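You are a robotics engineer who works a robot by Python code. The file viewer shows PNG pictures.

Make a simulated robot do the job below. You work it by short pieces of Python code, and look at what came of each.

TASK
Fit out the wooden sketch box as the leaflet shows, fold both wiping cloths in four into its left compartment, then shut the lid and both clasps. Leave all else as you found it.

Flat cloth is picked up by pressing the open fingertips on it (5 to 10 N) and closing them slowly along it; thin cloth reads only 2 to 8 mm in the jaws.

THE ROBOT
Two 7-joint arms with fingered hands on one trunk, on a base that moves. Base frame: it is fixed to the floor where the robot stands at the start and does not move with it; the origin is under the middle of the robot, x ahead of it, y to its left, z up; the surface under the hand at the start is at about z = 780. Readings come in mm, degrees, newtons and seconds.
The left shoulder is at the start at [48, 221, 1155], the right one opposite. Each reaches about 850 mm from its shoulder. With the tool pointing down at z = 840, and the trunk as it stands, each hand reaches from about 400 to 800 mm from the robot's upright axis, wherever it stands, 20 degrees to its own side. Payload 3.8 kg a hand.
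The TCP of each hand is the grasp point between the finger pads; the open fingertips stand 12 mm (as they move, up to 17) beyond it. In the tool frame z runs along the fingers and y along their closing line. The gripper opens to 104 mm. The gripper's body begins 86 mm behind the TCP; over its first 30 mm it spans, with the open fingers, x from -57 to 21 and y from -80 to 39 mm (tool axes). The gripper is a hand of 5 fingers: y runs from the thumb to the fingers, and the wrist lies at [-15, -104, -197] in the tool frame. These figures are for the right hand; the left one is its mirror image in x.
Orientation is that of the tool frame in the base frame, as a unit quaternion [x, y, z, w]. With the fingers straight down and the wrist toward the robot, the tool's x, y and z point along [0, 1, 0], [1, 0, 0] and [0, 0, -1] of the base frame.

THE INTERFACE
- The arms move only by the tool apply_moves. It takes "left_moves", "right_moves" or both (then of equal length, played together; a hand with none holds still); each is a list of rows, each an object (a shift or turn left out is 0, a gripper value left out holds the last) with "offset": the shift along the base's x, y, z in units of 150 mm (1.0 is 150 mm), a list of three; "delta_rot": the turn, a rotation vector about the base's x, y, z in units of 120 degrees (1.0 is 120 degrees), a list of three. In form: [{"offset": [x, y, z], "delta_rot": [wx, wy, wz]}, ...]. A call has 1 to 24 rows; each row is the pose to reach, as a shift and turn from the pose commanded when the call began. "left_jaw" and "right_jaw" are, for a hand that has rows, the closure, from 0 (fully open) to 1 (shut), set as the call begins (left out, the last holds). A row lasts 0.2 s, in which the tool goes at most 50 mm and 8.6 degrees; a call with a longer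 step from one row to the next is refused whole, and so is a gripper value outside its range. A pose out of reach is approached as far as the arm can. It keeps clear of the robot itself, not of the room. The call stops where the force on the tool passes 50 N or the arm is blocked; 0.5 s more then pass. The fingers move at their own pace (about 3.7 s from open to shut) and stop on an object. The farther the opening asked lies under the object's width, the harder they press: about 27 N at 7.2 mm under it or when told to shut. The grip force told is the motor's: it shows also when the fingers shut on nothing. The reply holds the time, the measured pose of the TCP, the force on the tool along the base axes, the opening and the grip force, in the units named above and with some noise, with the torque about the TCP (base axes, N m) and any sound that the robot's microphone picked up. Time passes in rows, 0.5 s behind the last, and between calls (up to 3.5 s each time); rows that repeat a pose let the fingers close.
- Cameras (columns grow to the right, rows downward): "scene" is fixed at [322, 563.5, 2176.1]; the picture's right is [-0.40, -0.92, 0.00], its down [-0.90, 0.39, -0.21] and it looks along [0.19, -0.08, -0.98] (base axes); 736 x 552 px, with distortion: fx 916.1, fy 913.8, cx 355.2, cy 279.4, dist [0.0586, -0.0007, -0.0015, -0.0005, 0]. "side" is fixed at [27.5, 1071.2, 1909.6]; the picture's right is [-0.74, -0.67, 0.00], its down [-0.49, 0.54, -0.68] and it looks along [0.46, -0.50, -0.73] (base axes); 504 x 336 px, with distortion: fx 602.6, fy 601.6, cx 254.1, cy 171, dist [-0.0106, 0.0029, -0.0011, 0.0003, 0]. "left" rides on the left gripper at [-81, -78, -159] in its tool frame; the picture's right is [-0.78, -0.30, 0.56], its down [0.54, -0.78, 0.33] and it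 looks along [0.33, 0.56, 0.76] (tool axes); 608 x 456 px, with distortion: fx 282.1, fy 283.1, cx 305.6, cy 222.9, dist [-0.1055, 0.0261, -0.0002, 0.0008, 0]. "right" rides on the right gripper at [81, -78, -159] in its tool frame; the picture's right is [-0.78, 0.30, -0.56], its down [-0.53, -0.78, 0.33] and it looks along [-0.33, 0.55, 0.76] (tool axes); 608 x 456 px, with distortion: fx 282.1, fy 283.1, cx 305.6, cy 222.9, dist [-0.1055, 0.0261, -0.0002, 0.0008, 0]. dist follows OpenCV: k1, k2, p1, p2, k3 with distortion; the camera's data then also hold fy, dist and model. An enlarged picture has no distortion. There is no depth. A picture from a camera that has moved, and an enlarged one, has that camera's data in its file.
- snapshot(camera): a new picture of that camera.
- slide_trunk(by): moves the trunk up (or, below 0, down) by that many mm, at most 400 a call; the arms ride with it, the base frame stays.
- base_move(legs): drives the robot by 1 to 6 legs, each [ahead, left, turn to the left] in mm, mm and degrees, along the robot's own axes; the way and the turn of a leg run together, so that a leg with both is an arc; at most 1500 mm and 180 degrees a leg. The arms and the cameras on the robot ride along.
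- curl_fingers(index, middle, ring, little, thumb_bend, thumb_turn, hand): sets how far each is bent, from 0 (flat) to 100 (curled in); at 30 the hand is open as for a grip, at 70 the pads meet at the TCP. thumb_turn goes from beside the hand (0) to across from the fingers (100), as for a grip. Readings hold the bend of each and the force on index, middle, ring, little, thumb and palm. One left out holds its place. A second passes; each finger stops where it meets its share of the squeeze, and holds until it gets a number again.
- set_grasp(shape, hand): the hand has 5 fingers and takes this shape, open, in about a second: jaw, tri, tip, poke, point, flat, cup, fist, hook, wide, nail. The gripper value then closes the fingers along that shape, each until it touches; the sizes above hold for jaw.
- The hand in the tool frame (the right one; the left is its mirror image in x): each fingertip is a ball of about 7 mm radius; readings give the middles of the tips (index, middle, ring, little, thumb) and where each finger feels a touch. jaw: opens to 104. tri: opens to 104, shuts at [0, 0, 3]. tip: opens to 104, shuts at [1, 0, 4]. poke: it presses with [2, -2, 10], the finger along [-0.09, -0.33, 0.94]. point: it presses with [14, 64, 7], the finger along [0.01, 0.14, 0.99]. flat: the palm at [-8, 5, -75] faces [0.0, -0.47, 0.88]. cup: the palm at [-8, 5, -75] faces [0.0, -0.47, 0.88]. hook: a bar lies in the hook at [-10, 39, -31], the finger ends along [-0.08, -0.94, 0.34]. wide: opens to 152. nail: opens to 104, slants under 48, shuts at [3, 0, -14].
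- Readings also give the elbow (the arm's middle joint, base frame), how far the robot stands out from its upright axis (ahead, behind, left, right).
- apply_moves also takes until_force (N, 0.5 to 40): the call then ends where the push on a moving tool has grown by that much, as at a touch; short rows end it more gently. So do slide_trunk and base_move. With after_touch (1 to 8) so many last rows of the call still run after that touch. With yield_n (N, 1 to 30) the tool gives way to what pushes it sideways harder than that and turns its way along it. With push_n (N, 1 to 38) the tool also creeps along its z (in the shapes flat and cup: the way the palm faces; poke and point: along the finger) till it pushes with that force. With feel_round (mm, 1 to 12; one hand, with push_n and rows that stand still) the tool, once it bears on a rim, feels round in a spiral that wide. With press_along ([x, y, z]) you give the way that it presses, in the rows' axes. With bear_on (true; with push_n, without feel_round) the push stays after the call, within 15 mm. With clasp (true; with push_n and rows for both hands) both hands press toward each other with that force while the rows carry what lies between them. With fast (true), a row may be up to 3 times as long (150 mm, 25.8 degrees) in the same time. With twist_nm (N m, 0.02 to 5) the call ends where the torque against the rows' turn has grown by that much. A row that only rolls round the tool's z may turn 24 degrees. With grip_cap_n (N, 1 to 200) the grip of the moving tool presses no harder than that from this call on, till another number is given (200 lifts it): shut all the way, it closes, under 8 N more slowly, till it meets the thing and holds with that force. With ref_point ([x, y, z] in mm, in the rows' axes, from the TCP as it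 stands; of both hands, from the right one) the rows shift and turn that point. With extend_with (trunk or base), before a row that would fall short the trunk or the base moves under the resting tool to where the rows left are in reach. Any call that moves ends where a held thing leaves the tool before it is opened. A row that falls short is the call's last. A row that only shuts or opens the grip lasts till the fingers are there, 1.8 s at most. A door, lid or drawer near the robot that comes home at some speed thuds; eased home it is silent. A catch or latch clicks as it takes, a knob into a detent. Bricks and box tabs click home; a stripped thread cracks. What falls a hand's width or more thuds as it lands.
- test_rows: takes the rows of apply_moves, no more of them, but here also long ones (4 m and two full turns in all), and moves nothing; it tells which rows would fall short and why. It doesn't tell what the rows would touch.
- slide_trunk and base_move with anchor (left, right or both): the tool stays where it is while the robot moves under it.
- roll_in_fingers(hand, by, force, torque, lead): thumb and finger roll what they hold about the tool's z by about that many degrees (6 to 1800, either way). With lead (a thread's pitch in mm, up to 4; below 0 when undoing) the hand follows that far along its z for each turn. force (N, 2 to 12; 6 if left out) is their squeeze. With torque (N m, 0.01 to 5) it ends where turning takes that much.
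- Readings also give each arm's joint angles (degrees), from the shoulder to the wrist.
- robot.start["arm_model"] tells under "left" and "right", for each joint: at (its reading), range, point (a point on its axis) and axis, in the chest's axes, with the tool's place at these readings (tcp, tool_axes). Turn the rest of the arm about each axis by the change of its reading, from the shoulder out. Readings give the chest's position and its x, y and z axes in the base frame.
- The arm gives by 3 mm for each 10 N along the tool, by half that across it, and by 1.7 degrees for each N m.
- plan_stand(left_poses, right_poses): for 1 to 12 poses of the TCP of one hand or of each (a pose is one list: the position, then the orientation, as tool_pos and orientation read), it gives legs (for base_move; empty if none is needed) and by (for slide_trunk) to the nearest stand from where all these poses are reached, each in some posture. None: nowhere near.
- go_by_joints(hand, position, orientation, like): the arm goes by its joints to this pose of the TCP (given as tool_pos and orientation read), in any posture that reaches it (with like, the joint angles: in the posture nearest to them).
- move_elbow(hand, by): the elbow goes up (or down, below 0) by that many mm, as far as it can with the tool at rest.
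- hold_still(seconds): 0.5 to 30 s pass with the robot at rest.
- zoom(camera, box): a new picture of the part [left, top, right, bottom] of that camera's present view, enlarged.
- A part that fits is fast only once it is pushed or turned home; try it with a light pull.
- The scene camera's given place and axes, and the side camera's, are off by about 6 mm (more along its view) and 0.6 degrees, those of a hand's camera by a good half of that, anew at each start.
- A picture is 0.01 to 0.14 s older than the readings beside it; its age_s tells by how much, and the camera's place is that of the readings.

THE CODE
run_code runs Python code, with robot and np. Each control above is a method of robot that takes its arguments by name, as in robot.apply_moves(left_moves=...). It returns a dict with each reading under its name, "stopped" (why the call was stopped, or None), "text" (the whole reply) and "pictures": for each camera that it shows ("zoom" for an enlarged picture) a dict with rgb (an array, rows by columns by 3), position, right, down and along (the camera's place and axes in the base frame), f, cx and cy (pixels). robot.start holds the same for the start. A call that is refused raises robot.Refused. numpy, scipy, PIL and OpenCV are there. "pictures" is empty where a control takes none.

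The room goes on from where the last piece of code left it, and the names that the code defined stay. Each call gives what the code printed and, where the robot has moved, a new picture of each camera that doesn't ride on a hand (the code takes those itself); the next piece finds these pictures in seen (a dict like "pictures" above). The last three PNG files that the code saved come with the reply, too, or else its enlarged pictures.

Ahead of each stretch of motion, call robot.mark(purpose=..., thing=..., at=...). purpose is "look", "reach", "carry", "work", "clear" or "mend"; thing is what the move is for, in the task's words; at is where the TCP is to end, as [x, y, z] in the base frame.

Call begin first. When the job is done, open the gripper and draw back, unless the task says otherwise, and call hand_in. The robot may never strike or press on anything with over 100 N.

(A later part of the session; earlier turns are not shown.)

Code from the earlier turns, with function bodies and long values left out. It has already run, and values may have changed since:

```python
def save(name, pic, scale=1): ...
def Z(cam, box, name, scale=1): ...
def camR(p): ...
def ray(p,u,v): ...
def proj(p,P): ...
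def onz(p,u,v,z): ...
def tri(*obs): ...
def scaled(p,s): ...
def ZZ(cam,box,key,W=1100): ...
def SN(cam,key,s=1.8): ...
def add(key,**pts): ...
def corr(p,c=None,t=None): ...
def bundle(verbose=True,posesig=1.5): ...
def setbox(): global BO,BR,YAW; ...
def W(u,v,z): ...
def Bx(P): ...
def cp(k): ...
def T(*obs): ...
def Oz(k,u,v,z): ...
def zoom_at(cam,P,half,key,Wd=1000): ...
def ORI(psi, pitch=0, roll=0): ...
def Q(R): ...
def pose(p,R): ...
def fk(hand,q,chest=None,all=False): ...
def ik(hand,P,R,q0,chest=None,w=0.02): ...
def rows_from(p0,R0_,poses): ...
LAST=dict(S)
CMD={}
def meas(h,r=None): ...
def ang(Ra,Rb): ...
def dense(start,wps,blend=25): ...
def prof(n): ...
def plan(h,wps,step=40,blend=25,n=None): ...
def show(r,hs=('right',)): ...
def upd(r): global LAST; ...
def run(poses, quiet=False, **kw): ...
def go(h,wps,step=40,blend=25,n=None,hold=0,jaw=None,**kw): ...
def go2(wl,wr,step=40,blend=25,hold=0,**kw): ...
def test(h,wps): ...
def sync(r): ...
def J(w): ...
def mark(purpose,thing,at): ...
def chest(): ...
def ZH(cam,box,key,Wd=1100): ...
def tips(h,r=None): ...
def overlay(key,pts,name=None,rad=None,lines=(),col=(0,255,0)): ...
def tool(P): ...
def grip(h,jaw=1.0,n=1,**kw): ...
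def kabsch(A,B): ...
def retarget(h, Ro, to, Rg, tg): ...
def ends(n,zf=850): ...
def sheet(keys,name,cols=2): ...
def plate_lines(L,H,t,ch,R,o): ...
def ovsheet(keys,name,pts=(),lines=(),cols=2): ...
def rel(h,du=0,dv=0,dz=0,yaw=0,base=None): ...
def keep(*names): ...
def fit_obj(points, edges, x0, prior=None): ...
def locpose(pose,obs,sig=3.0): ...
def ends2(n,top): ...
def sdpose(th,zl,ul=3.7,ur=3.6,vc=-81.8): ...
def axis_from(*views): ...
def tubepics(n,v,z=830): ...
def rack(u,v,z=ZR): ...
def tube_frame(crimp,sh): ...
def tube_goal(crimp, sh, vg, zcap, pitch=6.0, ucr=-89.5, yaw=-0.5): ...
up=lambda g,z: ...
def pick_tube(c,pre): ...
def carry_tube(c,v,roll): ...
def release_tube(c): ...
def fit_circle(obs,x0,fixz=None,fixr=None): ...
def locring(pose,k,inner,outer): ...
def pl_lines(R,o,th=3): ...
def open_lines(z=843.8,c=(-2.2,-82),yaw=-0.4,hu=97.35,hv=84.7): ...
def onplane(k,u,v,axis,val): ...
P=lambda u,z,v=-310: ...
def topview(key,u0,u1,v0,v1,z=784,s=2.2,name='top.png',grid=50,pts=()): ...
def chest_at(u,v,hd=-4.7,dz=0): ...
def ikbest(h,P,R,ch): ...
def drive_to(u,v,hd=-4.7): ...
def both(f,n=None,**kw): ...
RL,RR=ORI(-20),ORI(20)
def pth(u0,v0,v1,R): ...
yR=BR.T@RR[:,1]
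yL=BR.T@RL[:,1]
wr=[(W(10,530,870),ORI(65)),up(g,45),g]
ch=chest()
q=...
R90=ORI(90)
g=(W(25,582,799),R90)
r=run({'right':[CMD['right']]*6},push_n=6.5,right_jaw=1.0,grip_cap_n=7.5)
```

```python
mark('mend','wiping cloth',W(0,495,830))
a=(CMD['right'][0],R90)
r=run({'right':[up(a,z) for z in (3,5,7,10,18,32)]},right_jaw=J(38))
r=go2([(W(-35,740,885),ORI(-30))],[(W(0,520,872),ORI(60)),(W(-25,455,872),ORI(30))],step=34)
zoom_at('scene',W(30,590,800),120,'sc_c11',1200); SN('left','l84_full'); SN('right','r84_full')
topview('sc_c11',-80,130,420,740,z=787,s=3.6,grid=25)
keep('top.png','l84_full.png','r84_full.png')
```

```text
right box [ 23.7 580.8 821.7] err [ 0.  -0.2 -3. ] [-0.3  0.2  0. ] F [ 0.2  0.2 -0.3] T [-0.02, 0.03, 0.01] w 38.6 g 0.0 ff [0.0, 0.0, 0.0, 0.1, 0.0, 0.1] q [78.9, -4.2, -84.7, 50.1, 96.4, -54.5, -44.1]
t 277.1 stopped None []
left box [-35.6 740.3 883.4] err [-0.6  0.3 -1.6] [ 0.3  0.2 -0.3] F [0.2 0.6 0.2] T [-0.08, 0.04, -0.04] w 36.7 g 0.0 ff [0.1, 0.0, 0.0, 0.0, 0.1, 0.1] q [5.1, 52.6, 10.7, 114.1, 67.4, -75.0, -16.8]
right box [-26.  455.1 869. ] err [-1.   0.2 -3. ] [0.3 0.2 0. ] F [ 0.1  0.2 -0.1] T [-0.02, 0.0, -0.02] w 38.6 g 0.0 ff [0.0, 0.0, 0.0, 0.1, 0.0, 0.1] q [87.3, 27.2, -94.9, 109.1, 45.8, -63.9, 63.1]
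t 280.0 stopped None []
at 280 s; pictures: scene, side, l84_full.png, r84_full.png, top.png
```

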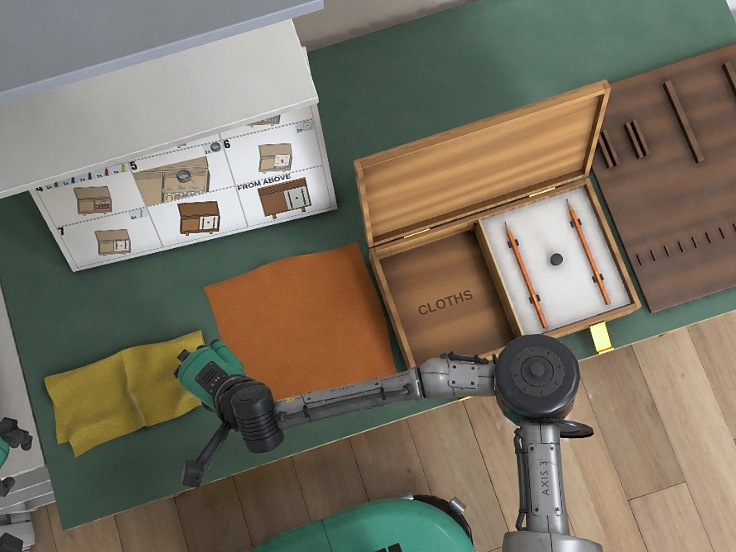

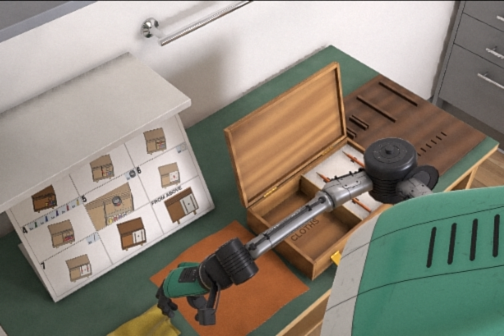

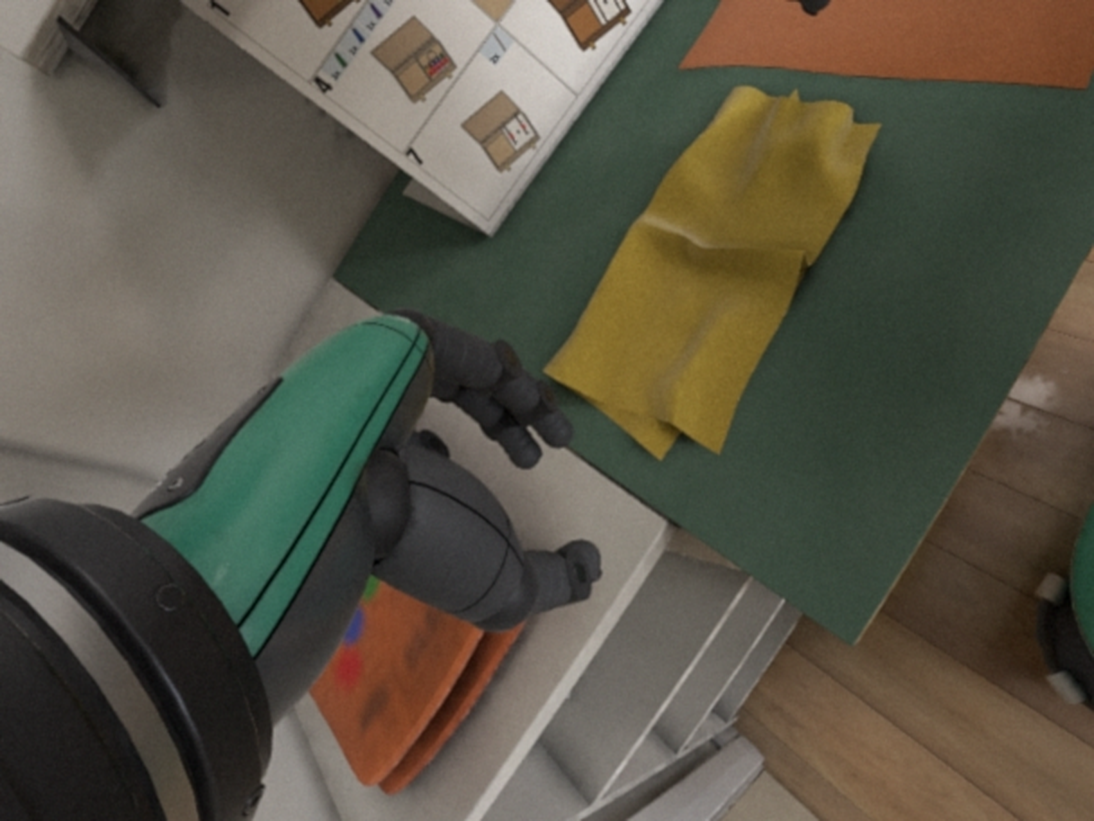

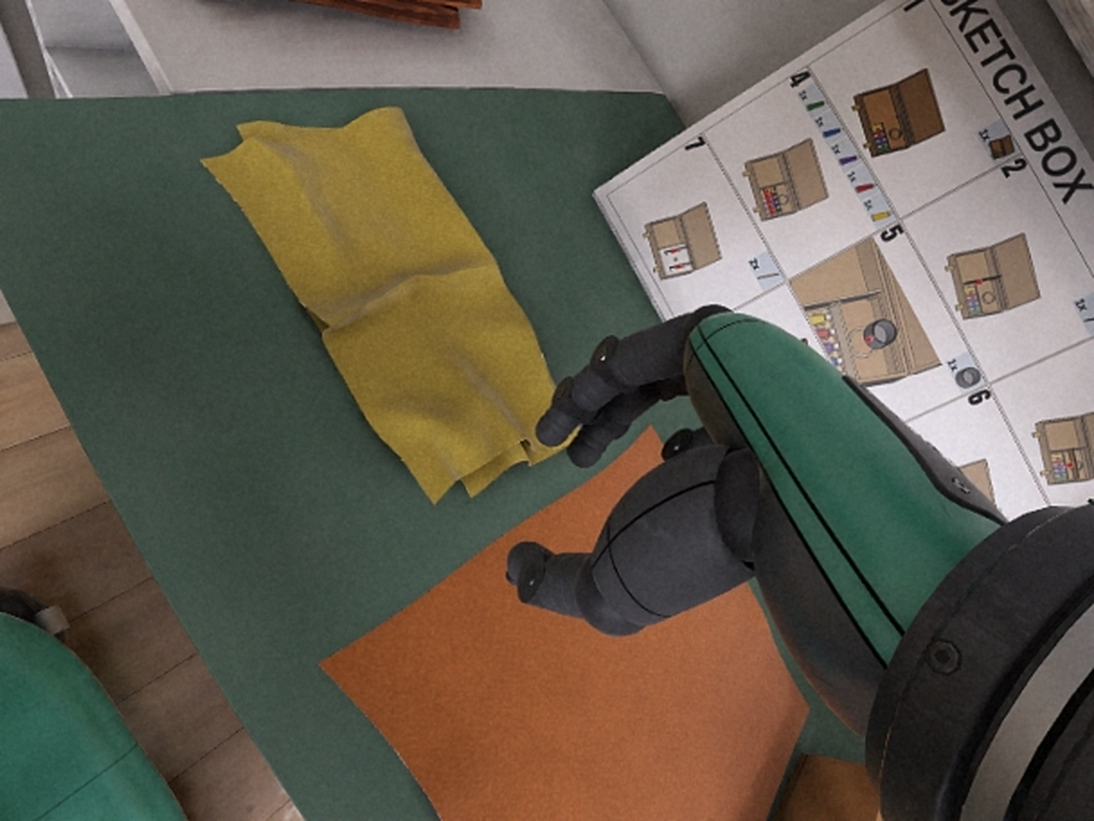

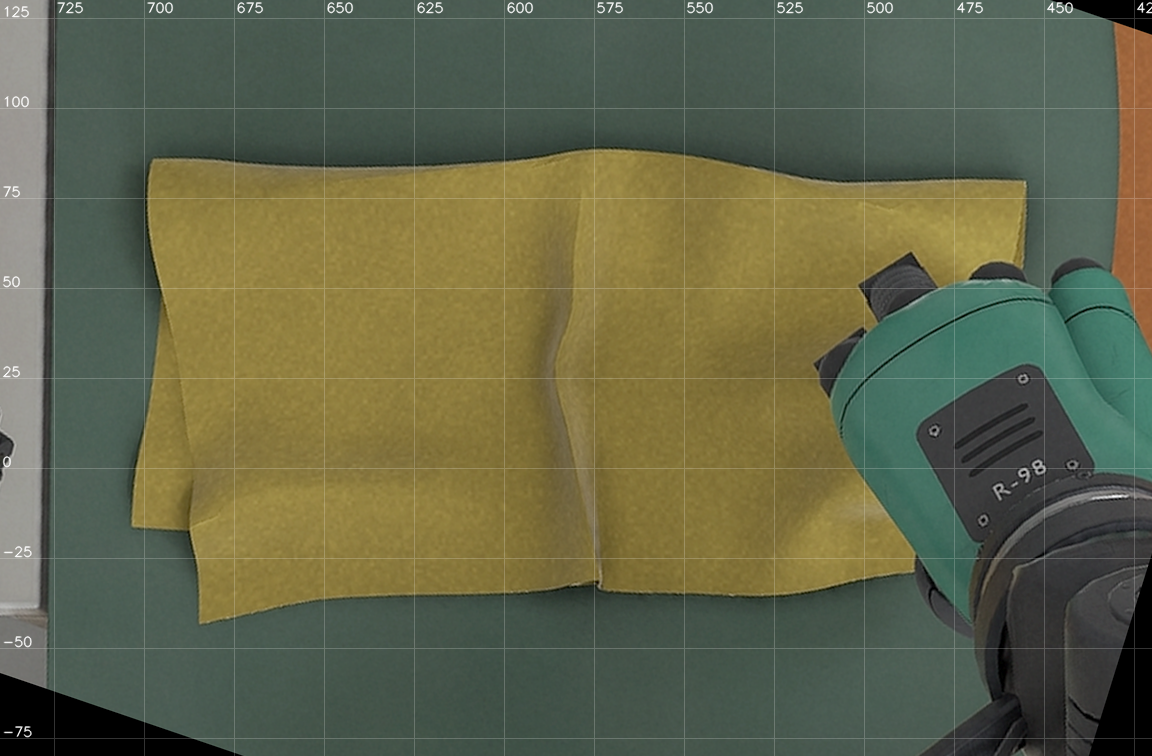

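```python
cR=Oz('r84_full',436,504,784); cL=Oz('l84_full',721,454,784); print(cR,cL)
tR=np.array([cR[0]+7,cR[1]+12,0]); tL=np.array([cL[0]+8,cL[1]-12,0])
GR=(W(*(tR+25.5*yR+[0,0,800])),RR); GL=(W(*(tL+25.5*yL+[0,0,800])),RL); G={'left':GL,'right':GR}
mark('mend','wiping cloth',GR[0])
r=go2([up(GL,30),GL],[up(GR,30),GR],step=24,blend=14,left_jaw=J(34),right_jaw=J(34))
r=both(lambda h:[G[h]]*5,push_n=6)
r=both(lambda h:[CMD[h]]*6,push_n=6,left_jaw=1.0,right_jaw=1.0,grip_cap_n=7.5)
zoom_at('scene',W(30,590,800),120,'sc_c12',1200); SN('left','l85_full'); SN('right','r85_full')
keep('sc_c12.png','l85_full.png','r85_full.png')
```

```text
[-28.4 469.4 784. ] [-45.4 686.9 784. ]
left box [-14.5 666.8 797.7] err [-1.1  0.8 -2.3] [ 0.3  0.3 -0.2] F [0.3 0.1 0.4] T [-0.01, 0.07, -0.03] w 33.5 g 0.0 ff [0.0, 0.0, 0.1, 0.1, 0.1, 0.1] q [8.6, 43.1, -7.4, 113.4, 43.7, -66.5, 0.6]
right box [  2.3 490.  796.5] err [-0.2 -0.1 -3.5] [ 0.   0.3 -0.2] F [ 0.3  0.  -0.2] T [0.0, 0.05, 0.01] w 34.3 g 0.0 ff [0.0, 0.1, 0.1, 0.1, 0.1, 0.0] q [80.3, 15.0, -98.1, 92.6, 36.7, -63.9, 73.4]
t 281.9 stopped None []
left box [-14.  666.7 794.6] err [0. 0. 0.] [0. 0. 0.] F [-0.7  0.7  6.6] T [-0.04, 0.03, -0.01] w 34.3 g 0.0 ff [0.0, 0.0, 0.0, 0.0, 0.1, 0.0] q [8.5, 42.9, -7.6, 112.9, 43.4, -65.8, 0.4]
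right box [  2.5 489.7 792.8] err [0. 0. 0.] [0. 0. 0.] F [ 1.2 -0.2  5.9] T [-0.02, -0.07, 0.01] w 34.3 g 0.1 ff [0.0, 0.0, 0.0, 0.0, 0.0, 0.0] q [79.7, 14.9, -98.3, 92.2, 35.7, -63.5, 73.6]
t 283.3 stopped None []
left box [-13.8 666.5 795. ] err [0. 0. 0.] [0. 0. 0.] F [-1.   0.4  7.4] T [-0.02, -0.05, 0.03] w 0.0 g 7.6 ff [0.1, 0.0, 0.1, 0.1, 0.0, 0.0] q [8.5, 42.9, -7.6, 112.9, 43.4, -65.7, 0.4]
right box [  2.1 490.9 794.3] err [0. 0. 0.] [0. 0. 0.] F [0.6 1.4 5.4] T [-0.02, 0.06, -0.02] w 0.0 g 7.3 ff [0.1, 0.0, 0.0, 0.0, 0.0, 0.0] q [79.8, 14.8, -98.0, 92.1, 36.2, -63.6, 73.4]
t 286.6 stopped None []
at 287 s; pictures: scene, side, sc_c12.png, l85_full.png, r85_full.png
```

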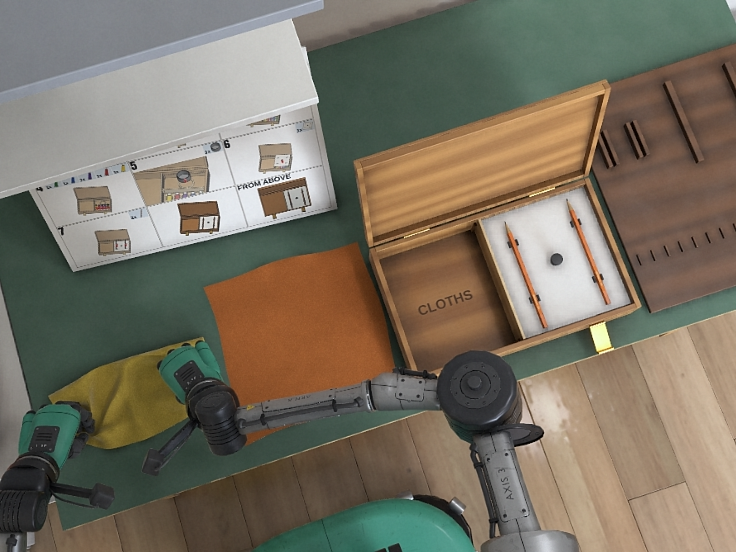

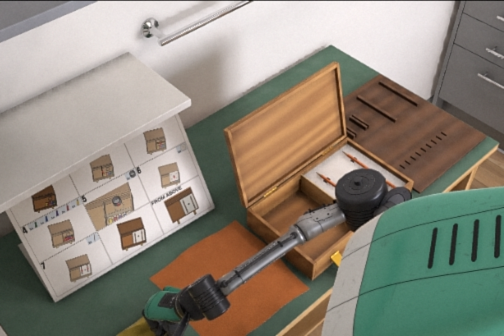

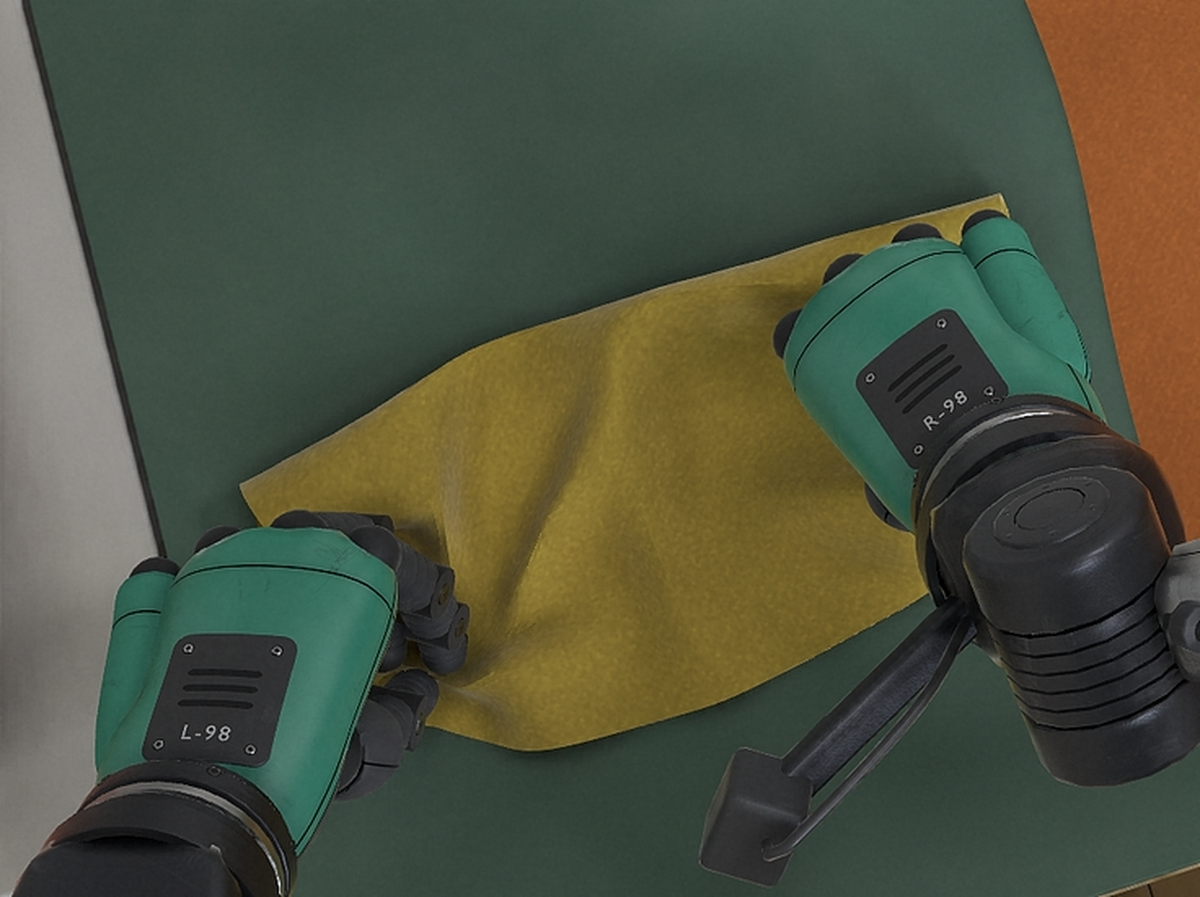

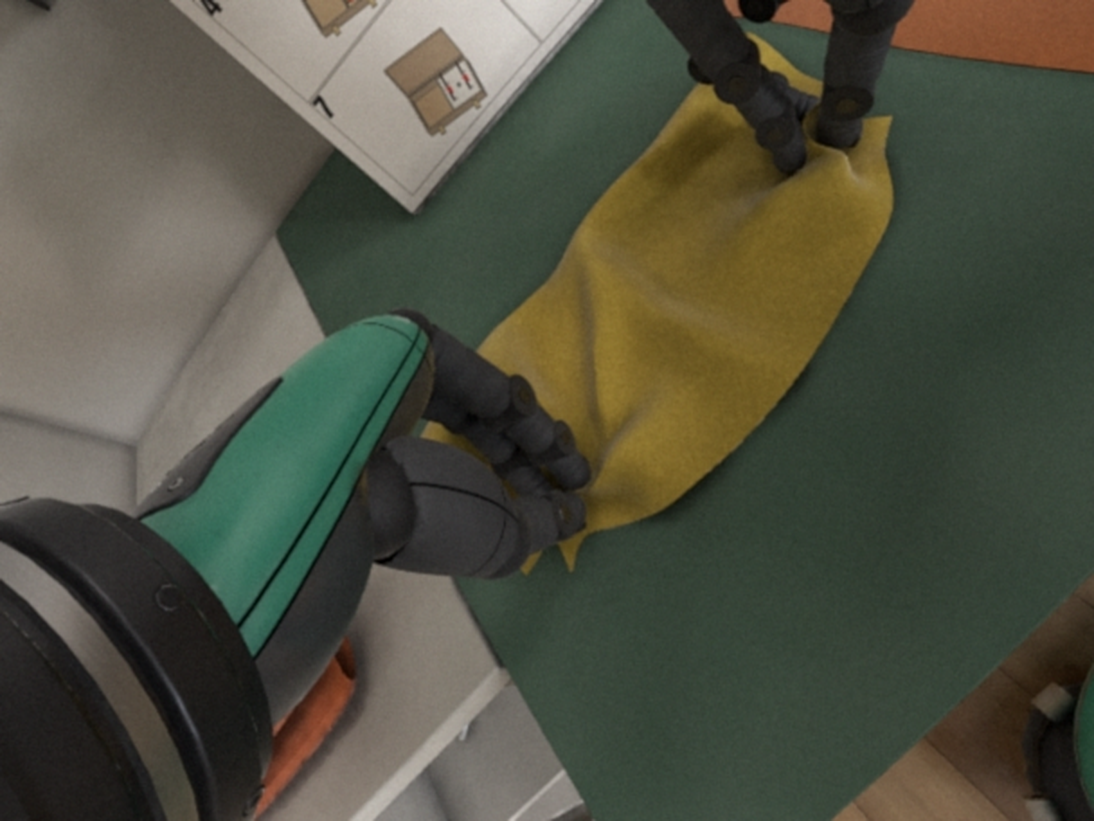

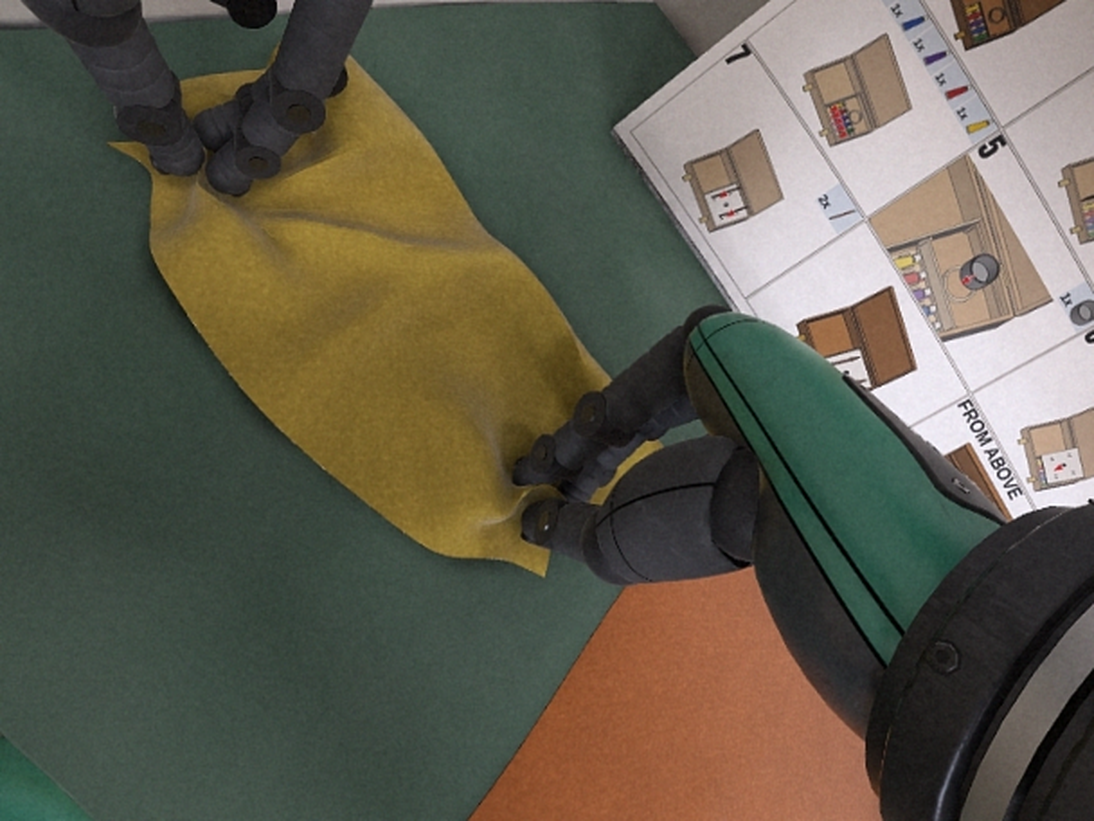

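```python
mark('mend','wiping cloth',W(-45,484,1020))
wl=[(W(-5,676,835),RL),(W(0,684,920),RL),(W(-40,685,1022),RL)]; wr=[(W(3,488,835),RR),(W(0,485,920),RR),(W(-40,485,1022),RR)]
r=go2(wl,wr,step=24,grip_cap_n=200)
zoom_at('scene',W(-30,590,900),130,'sc_c13',1200); SN('left','l86_full'); SN('right','r86_full')
keep('sc_c13.png','l86_full.png','r86_full.png')
```

```text
left box [ -40.8  684.5 1019. ] err [-0.8 -0.5 -3. ] [ 0.2  0.1 -0. ] F [-0.6 -4.6  0.1] T [-0.1, -0.04, 0.04] w 0.0 g 27.0 ff [0.0, 0.1, 0.0, 0.0, 0.0, 0.1] q [29.5, 53.2, 3.4, 124.7, 64.6, -95.3, 10.4]
right box [ -40.9  485.4 1019.4] err [-0.9  0.4 -2.6] [0.1 0.1 0.3] F [ 0.7  5.  -0.4] T [0.02, 0.03, -0.06] w 0.0 g 27.0 ff [0.0, 0.0, 0.0, 0.0, 0.0, 0.0] q [98.8, 18.8, -81.3, 108.8, 59.5, -85.2, 69.7]
t 289.4 stopped None []
at 290 s; pictures: scene, side, sc_c13.png, l86_full.png, r86_full.png
```

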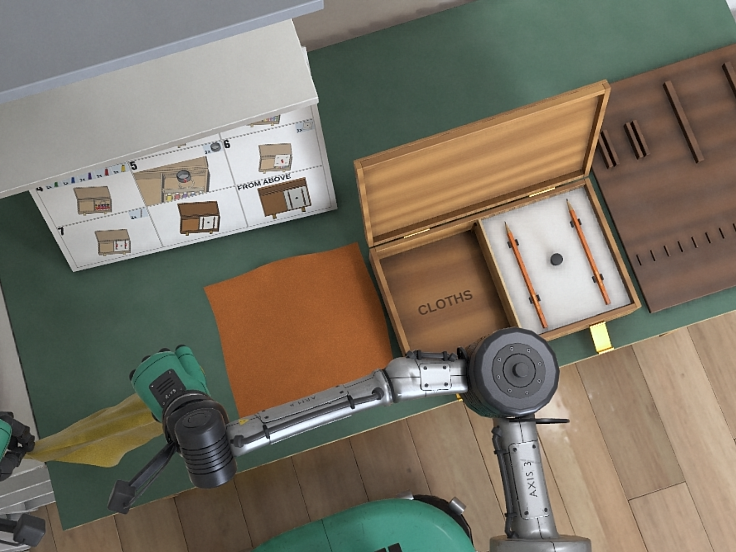

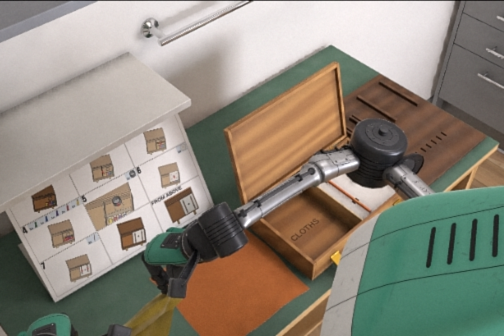

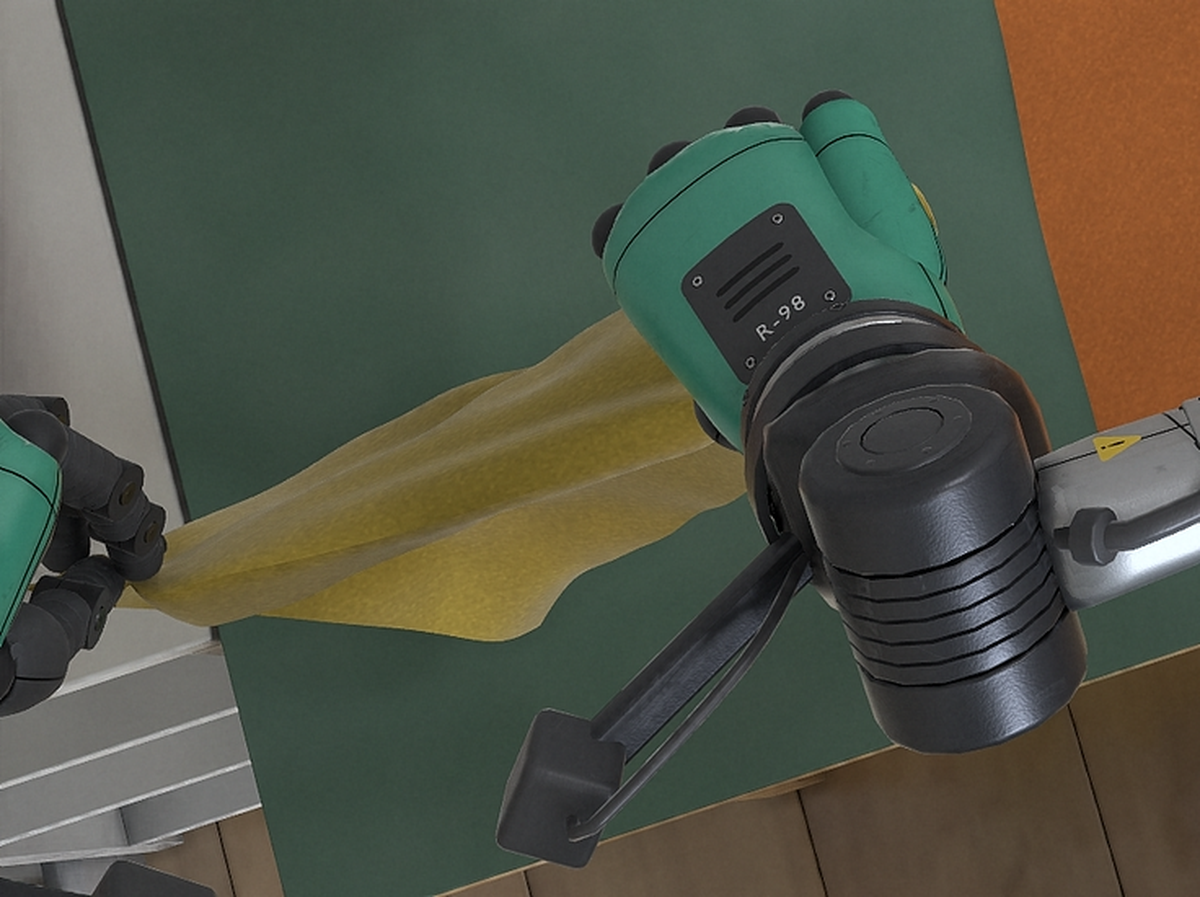

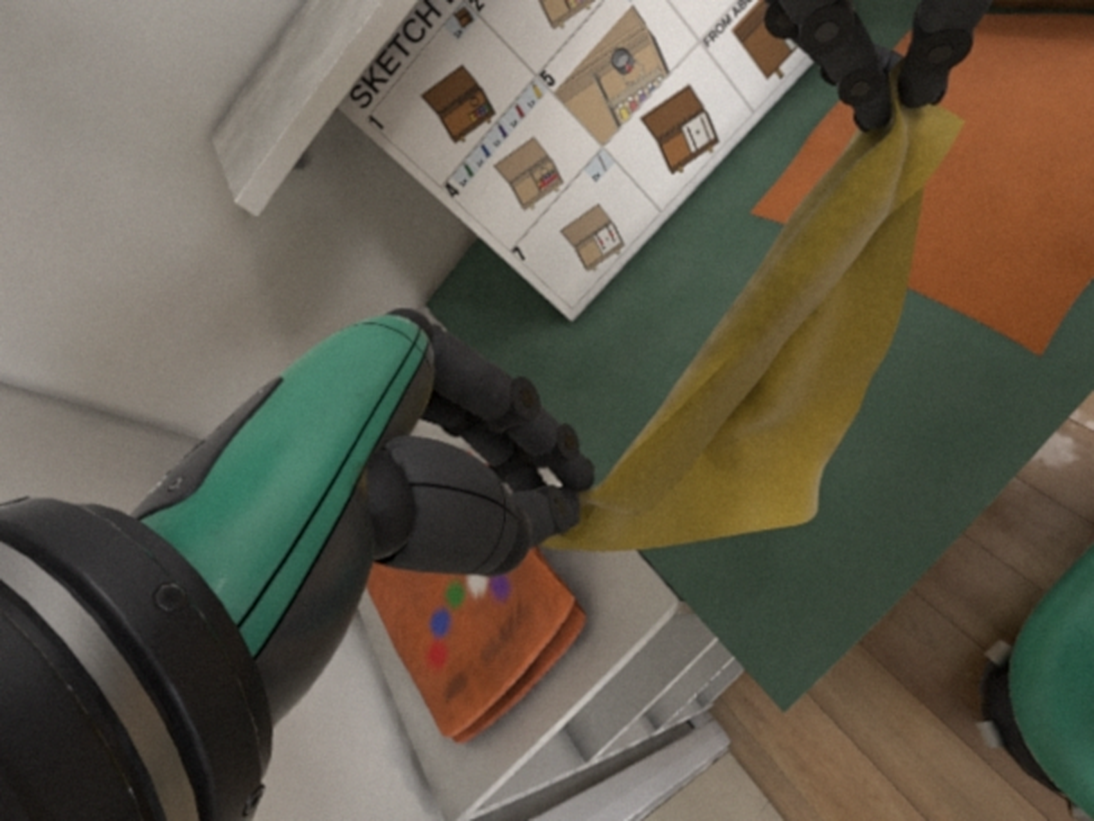

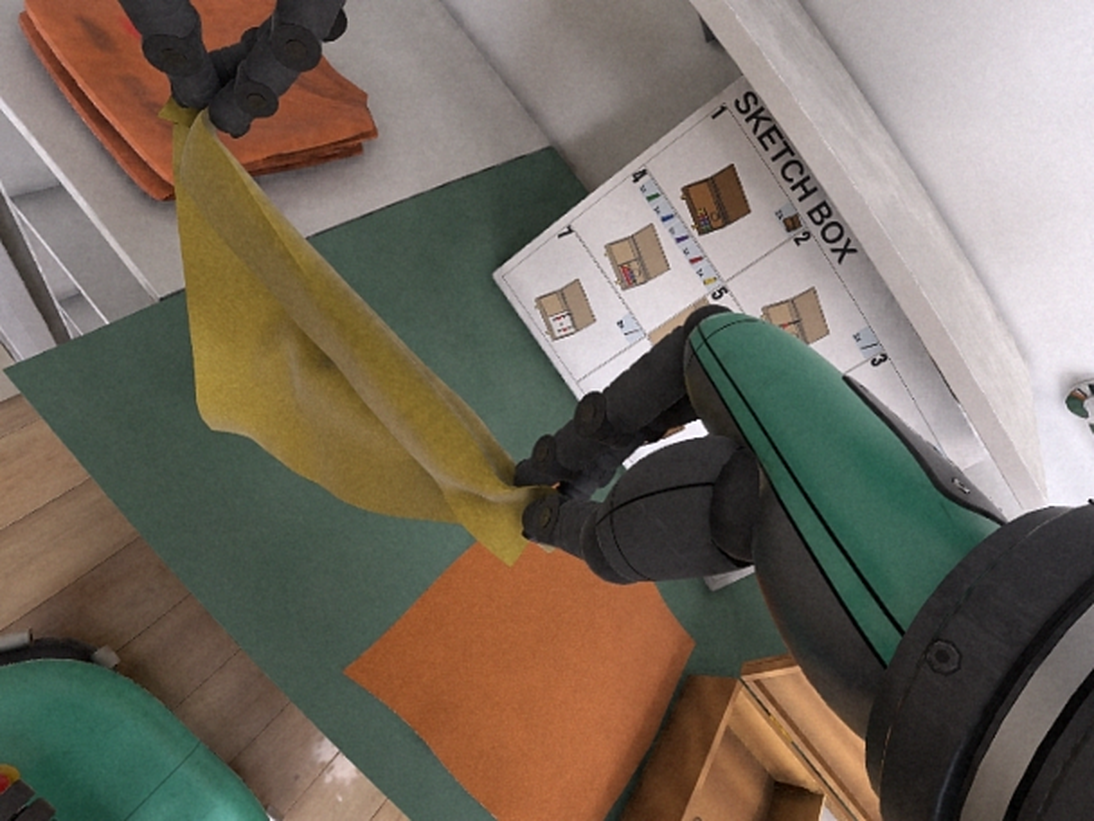

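```python
ZH('left',[280,20,580,340],'l87_z',1000); ZH('right',[60,30,360,350],'r87_z',1000)
zoom_at('side',W(-40,480,950),70,'sd_c13',1000)
print('low corner',T(('l86_full',815,519),('r86_full',206,424)))
keep('l87_z.png','r87_z.png','sd_c13.png')
```

```text
low corner (array([-77.4, 621.6, 821.6]), [0.9, 0.9])
at 290 s; pictures: l87_z.png, r87_z.png, sd_c13.png
```

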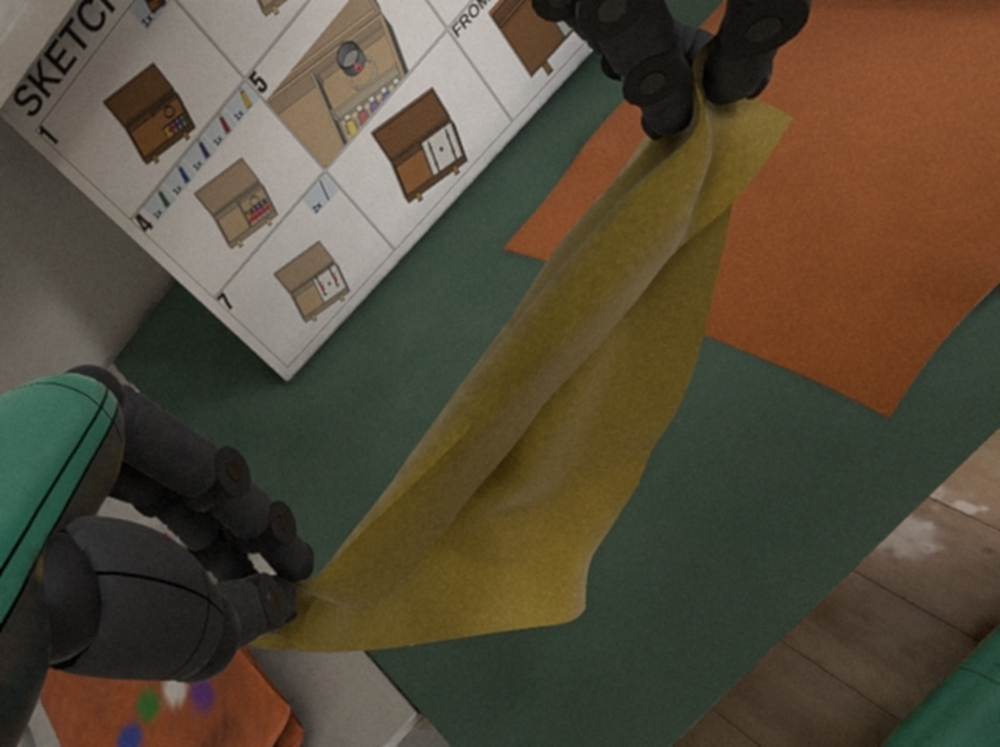

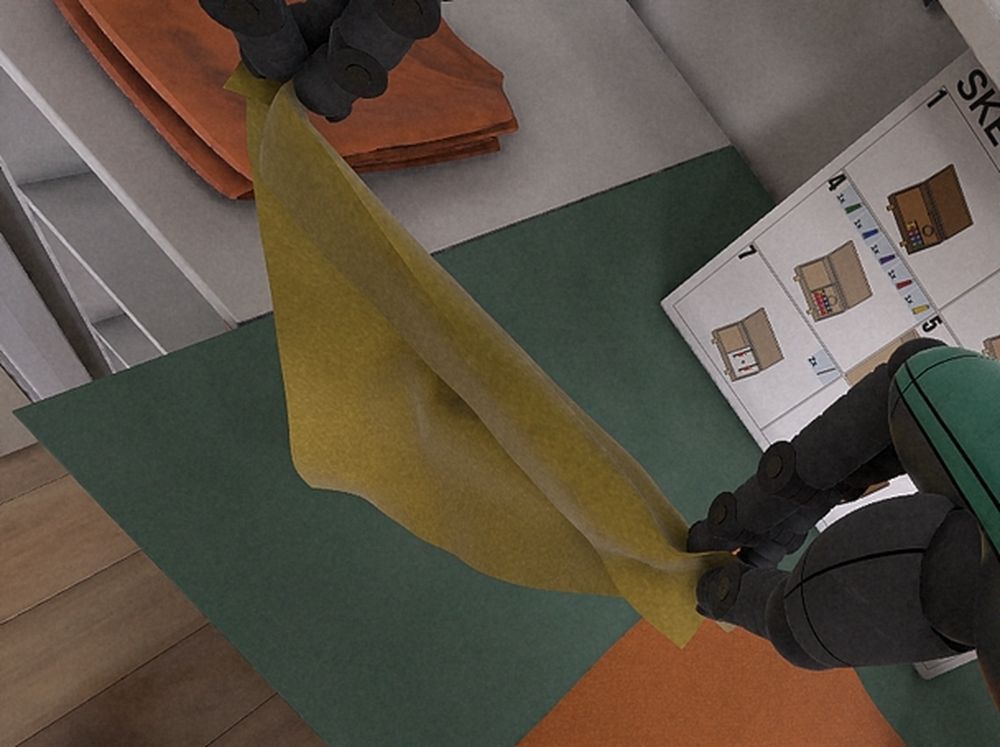

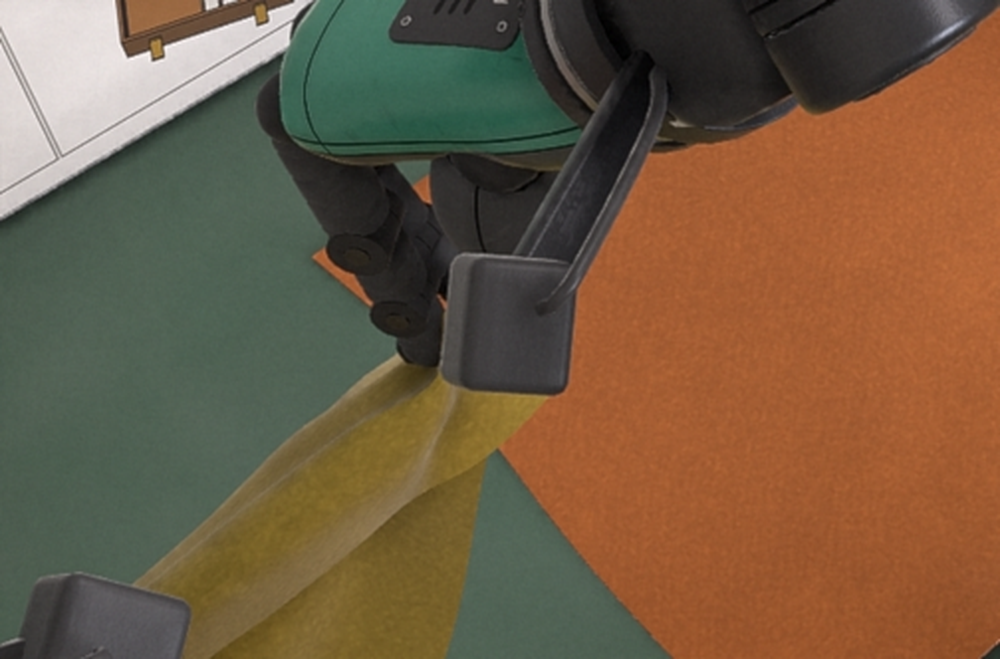

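```python
mark('mend','wiping cloth',W(125,490,810))
path=[(-58,990),(-20,955),(95,840),(128,815)]
r=go2([(W(u,683,z),RL) for u,z in path],[(W(u,490,z),RR) for u,z in path],step=24,blend=15)
zoom_at('scene',W(30,590,800),125,'sc_c14',1200); SN('left','l88_full'); SN('right','r88_full')
topview('sc_c14',-140,180,420,740,z=785,s=3,grid=25)
keep('top.png','l88_full.png','r88_full.png')
```

```text
left box [127.5 683.4 811.5] err [-0.5  0.5 -3.5] [ 0.2  0.3 -0. ] F [-0.3 -0.3  0.4] T [-0.05, 0.0, -0.01] w 0.0 g 27.2 ff [0.1, 0.1, 0.0, 0.0, 0.0, 0.1] q [40.7, 32.6, -19.6, 78.2, 45.4, -66.5, -11.6]
right box [127.7 489.6 811. ] err [-0.4 -0.4 -4. ] [0.1 0.5 0.3] F [-0.2  0.8  0.1] T [-0.01, -0.02, -0.03] w 0.0 g 27.4 ff [0.0, 0.0, 0.1, 0.0, 0.1, 0.1] q [81.7, 4.2, -92.1, 59.6, 50.8, -51.9, 48.9]
t 293.1 stopped None []
at 293 s; pictures: scene, side, l88_full.png, r88_full.png, top.png
```

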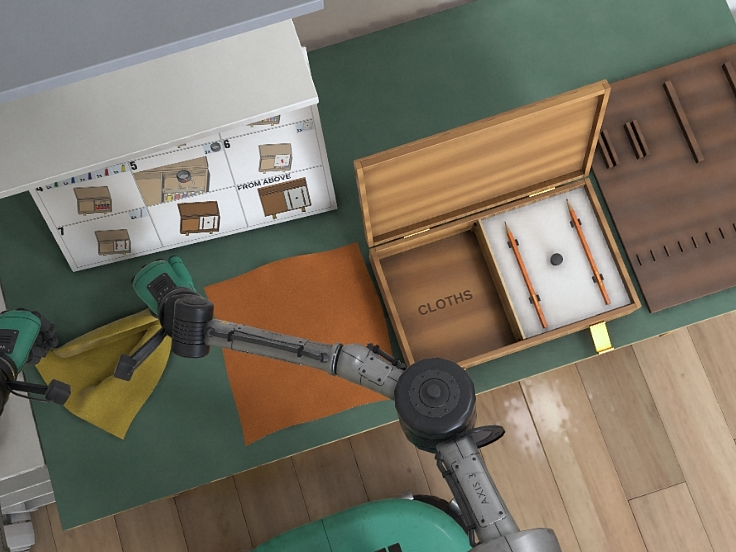

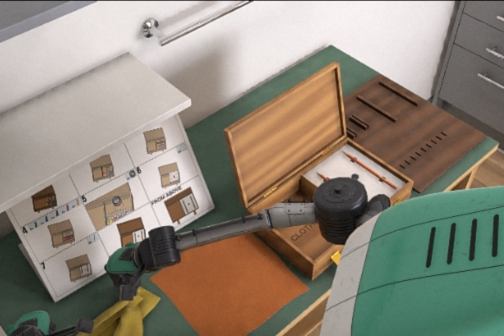

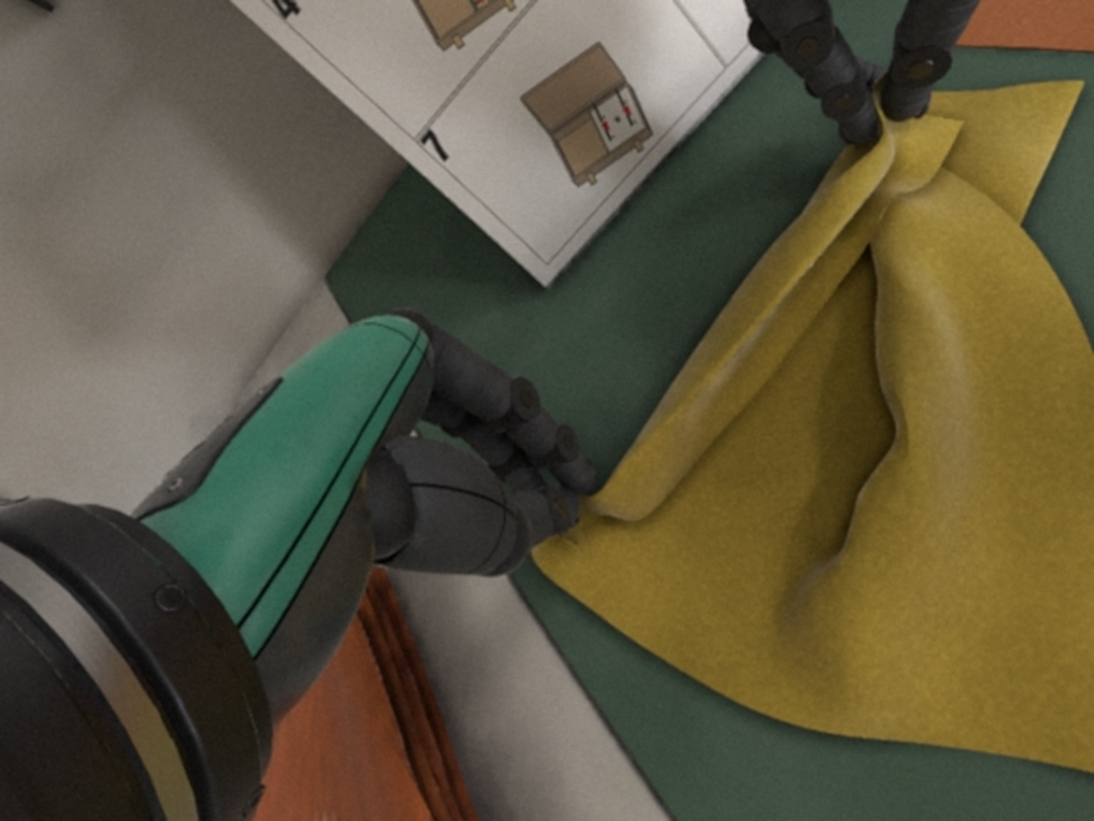

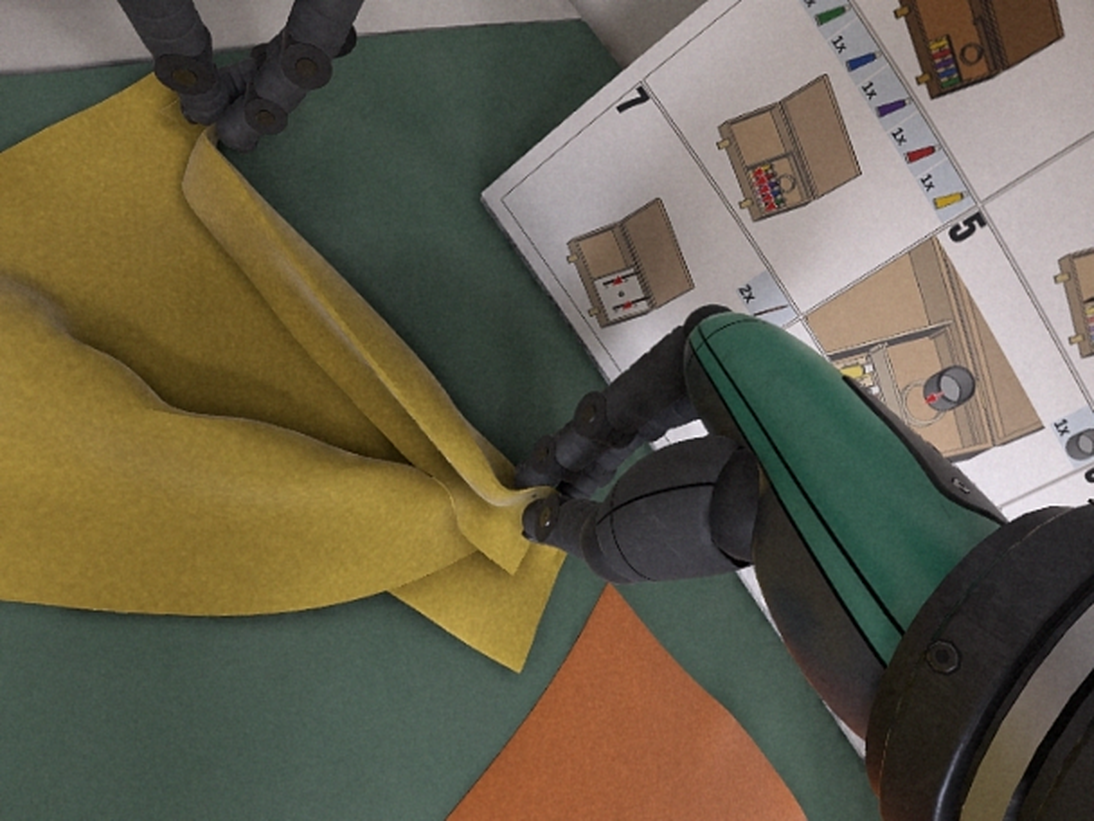

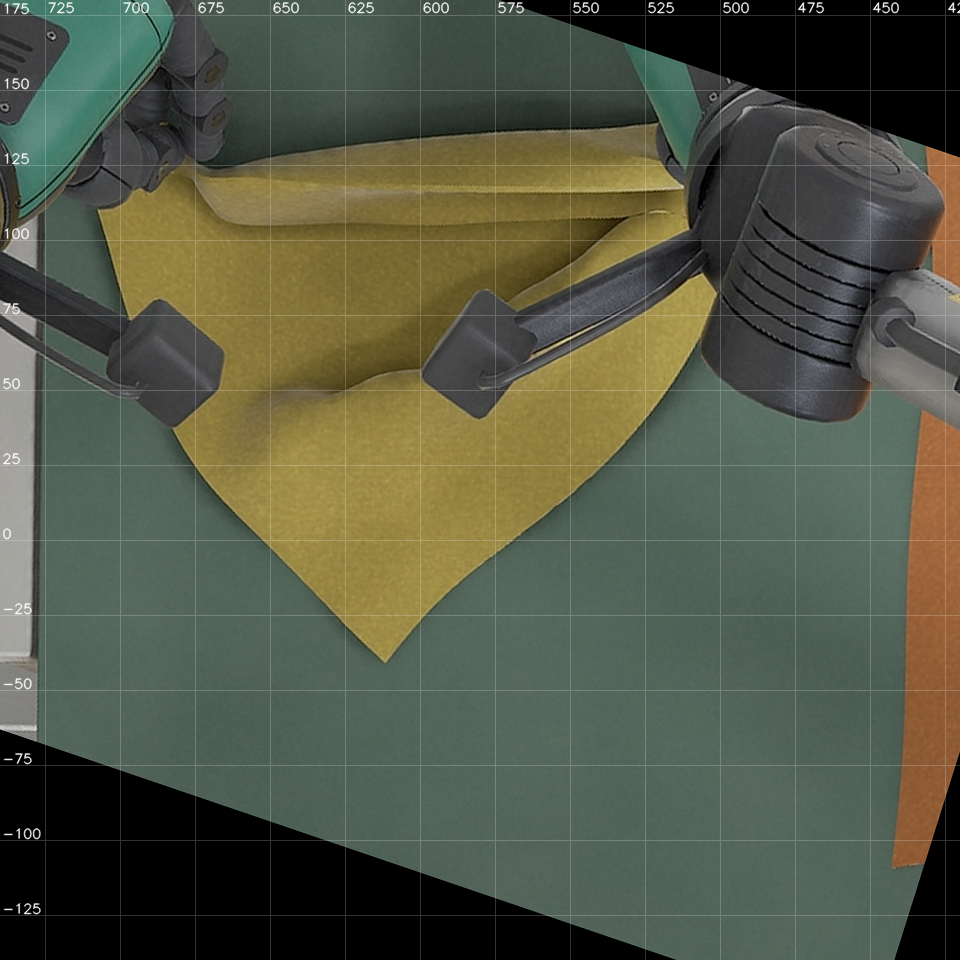

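```python
r=both(lambda h:[CMD[h]],left_jaw=J(34),right_jaw=J(34))
r=go2([up(CMD['left'],30),(W(120,705,880),ORI(-70))],[up(CMD['right'],35),(W(40,510,875),ORI(10)),(W(-45,545,872),ORI(0))],step=30)
zoom_at('scene',W(30,590,800),125,'sc_c15',1200); SN('left','l89_full'); SN('right','r89_full')
topview('sc_c15',-140,180,420,740,z=785,s=3,grid=25)
keep('top.png','l89_full.png','r89_full.png')
```

```text
left box [127.4 683.6 811.4] err [-0.6  0.7 -3.6] [ 0.2  0.3 -0. ] F [-0.2  0.3  0.6] T [-0.03, 0.01, -0.01] w 36.3 g 0.0 ff [0.0, 0.1, 0.0, 0.0, 0.0, 0.0] q [40.7, 32.6, -19.5, 78.3, 45.4, -66.4, -11.6]
right box [127.7 489.4 810.7] err [-0.4 -0.6 -4.3] [0.  0.3 0.3] F [0.1 0.  0. ] T [-0.01, 0.02, 0.0] w 33.9 g 0.0 ff [0.1, 0.0, 0.0, 0.1, 0.0, 0.1] q [81.7, 4.3, -92.2, 59.7, 50.7, -51.9, 49.0]
t 294.4 stopped None []
left box [119.7 705.4 876.3] err [-0.3  0.4 -3.7] [0.1 0.2 0.2] F [-0.3  0.5  0.1] T [-0.07, -0.06, 0.01] w 36.3 g 0.1 ff [0.0, 0.0, 0.0, 0.1, 0.1, 0.0] q [62.4, 31.3, -21.9, 50.7, 71.9, -90.4, -71.5]
right box [-45.2 543.8 868. ] err [-0.3 -1.2 -4. ] [0.  0.2 0.2] F [ 0.5  0.  -0.1] T [-0.03, 0.07, 0.0] w 33.5 g 0.1 ff [0.0, 0.1, 0.0, 0.1, 0.1, 0.0] q [84.6, 1.0, -93.9, 92.9, 40.2, -89.3, 94.5]
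t 297.2 stopped None []
at 297 s; pictures: scene, side, l89_full.png, r89_full.png, top.png
```

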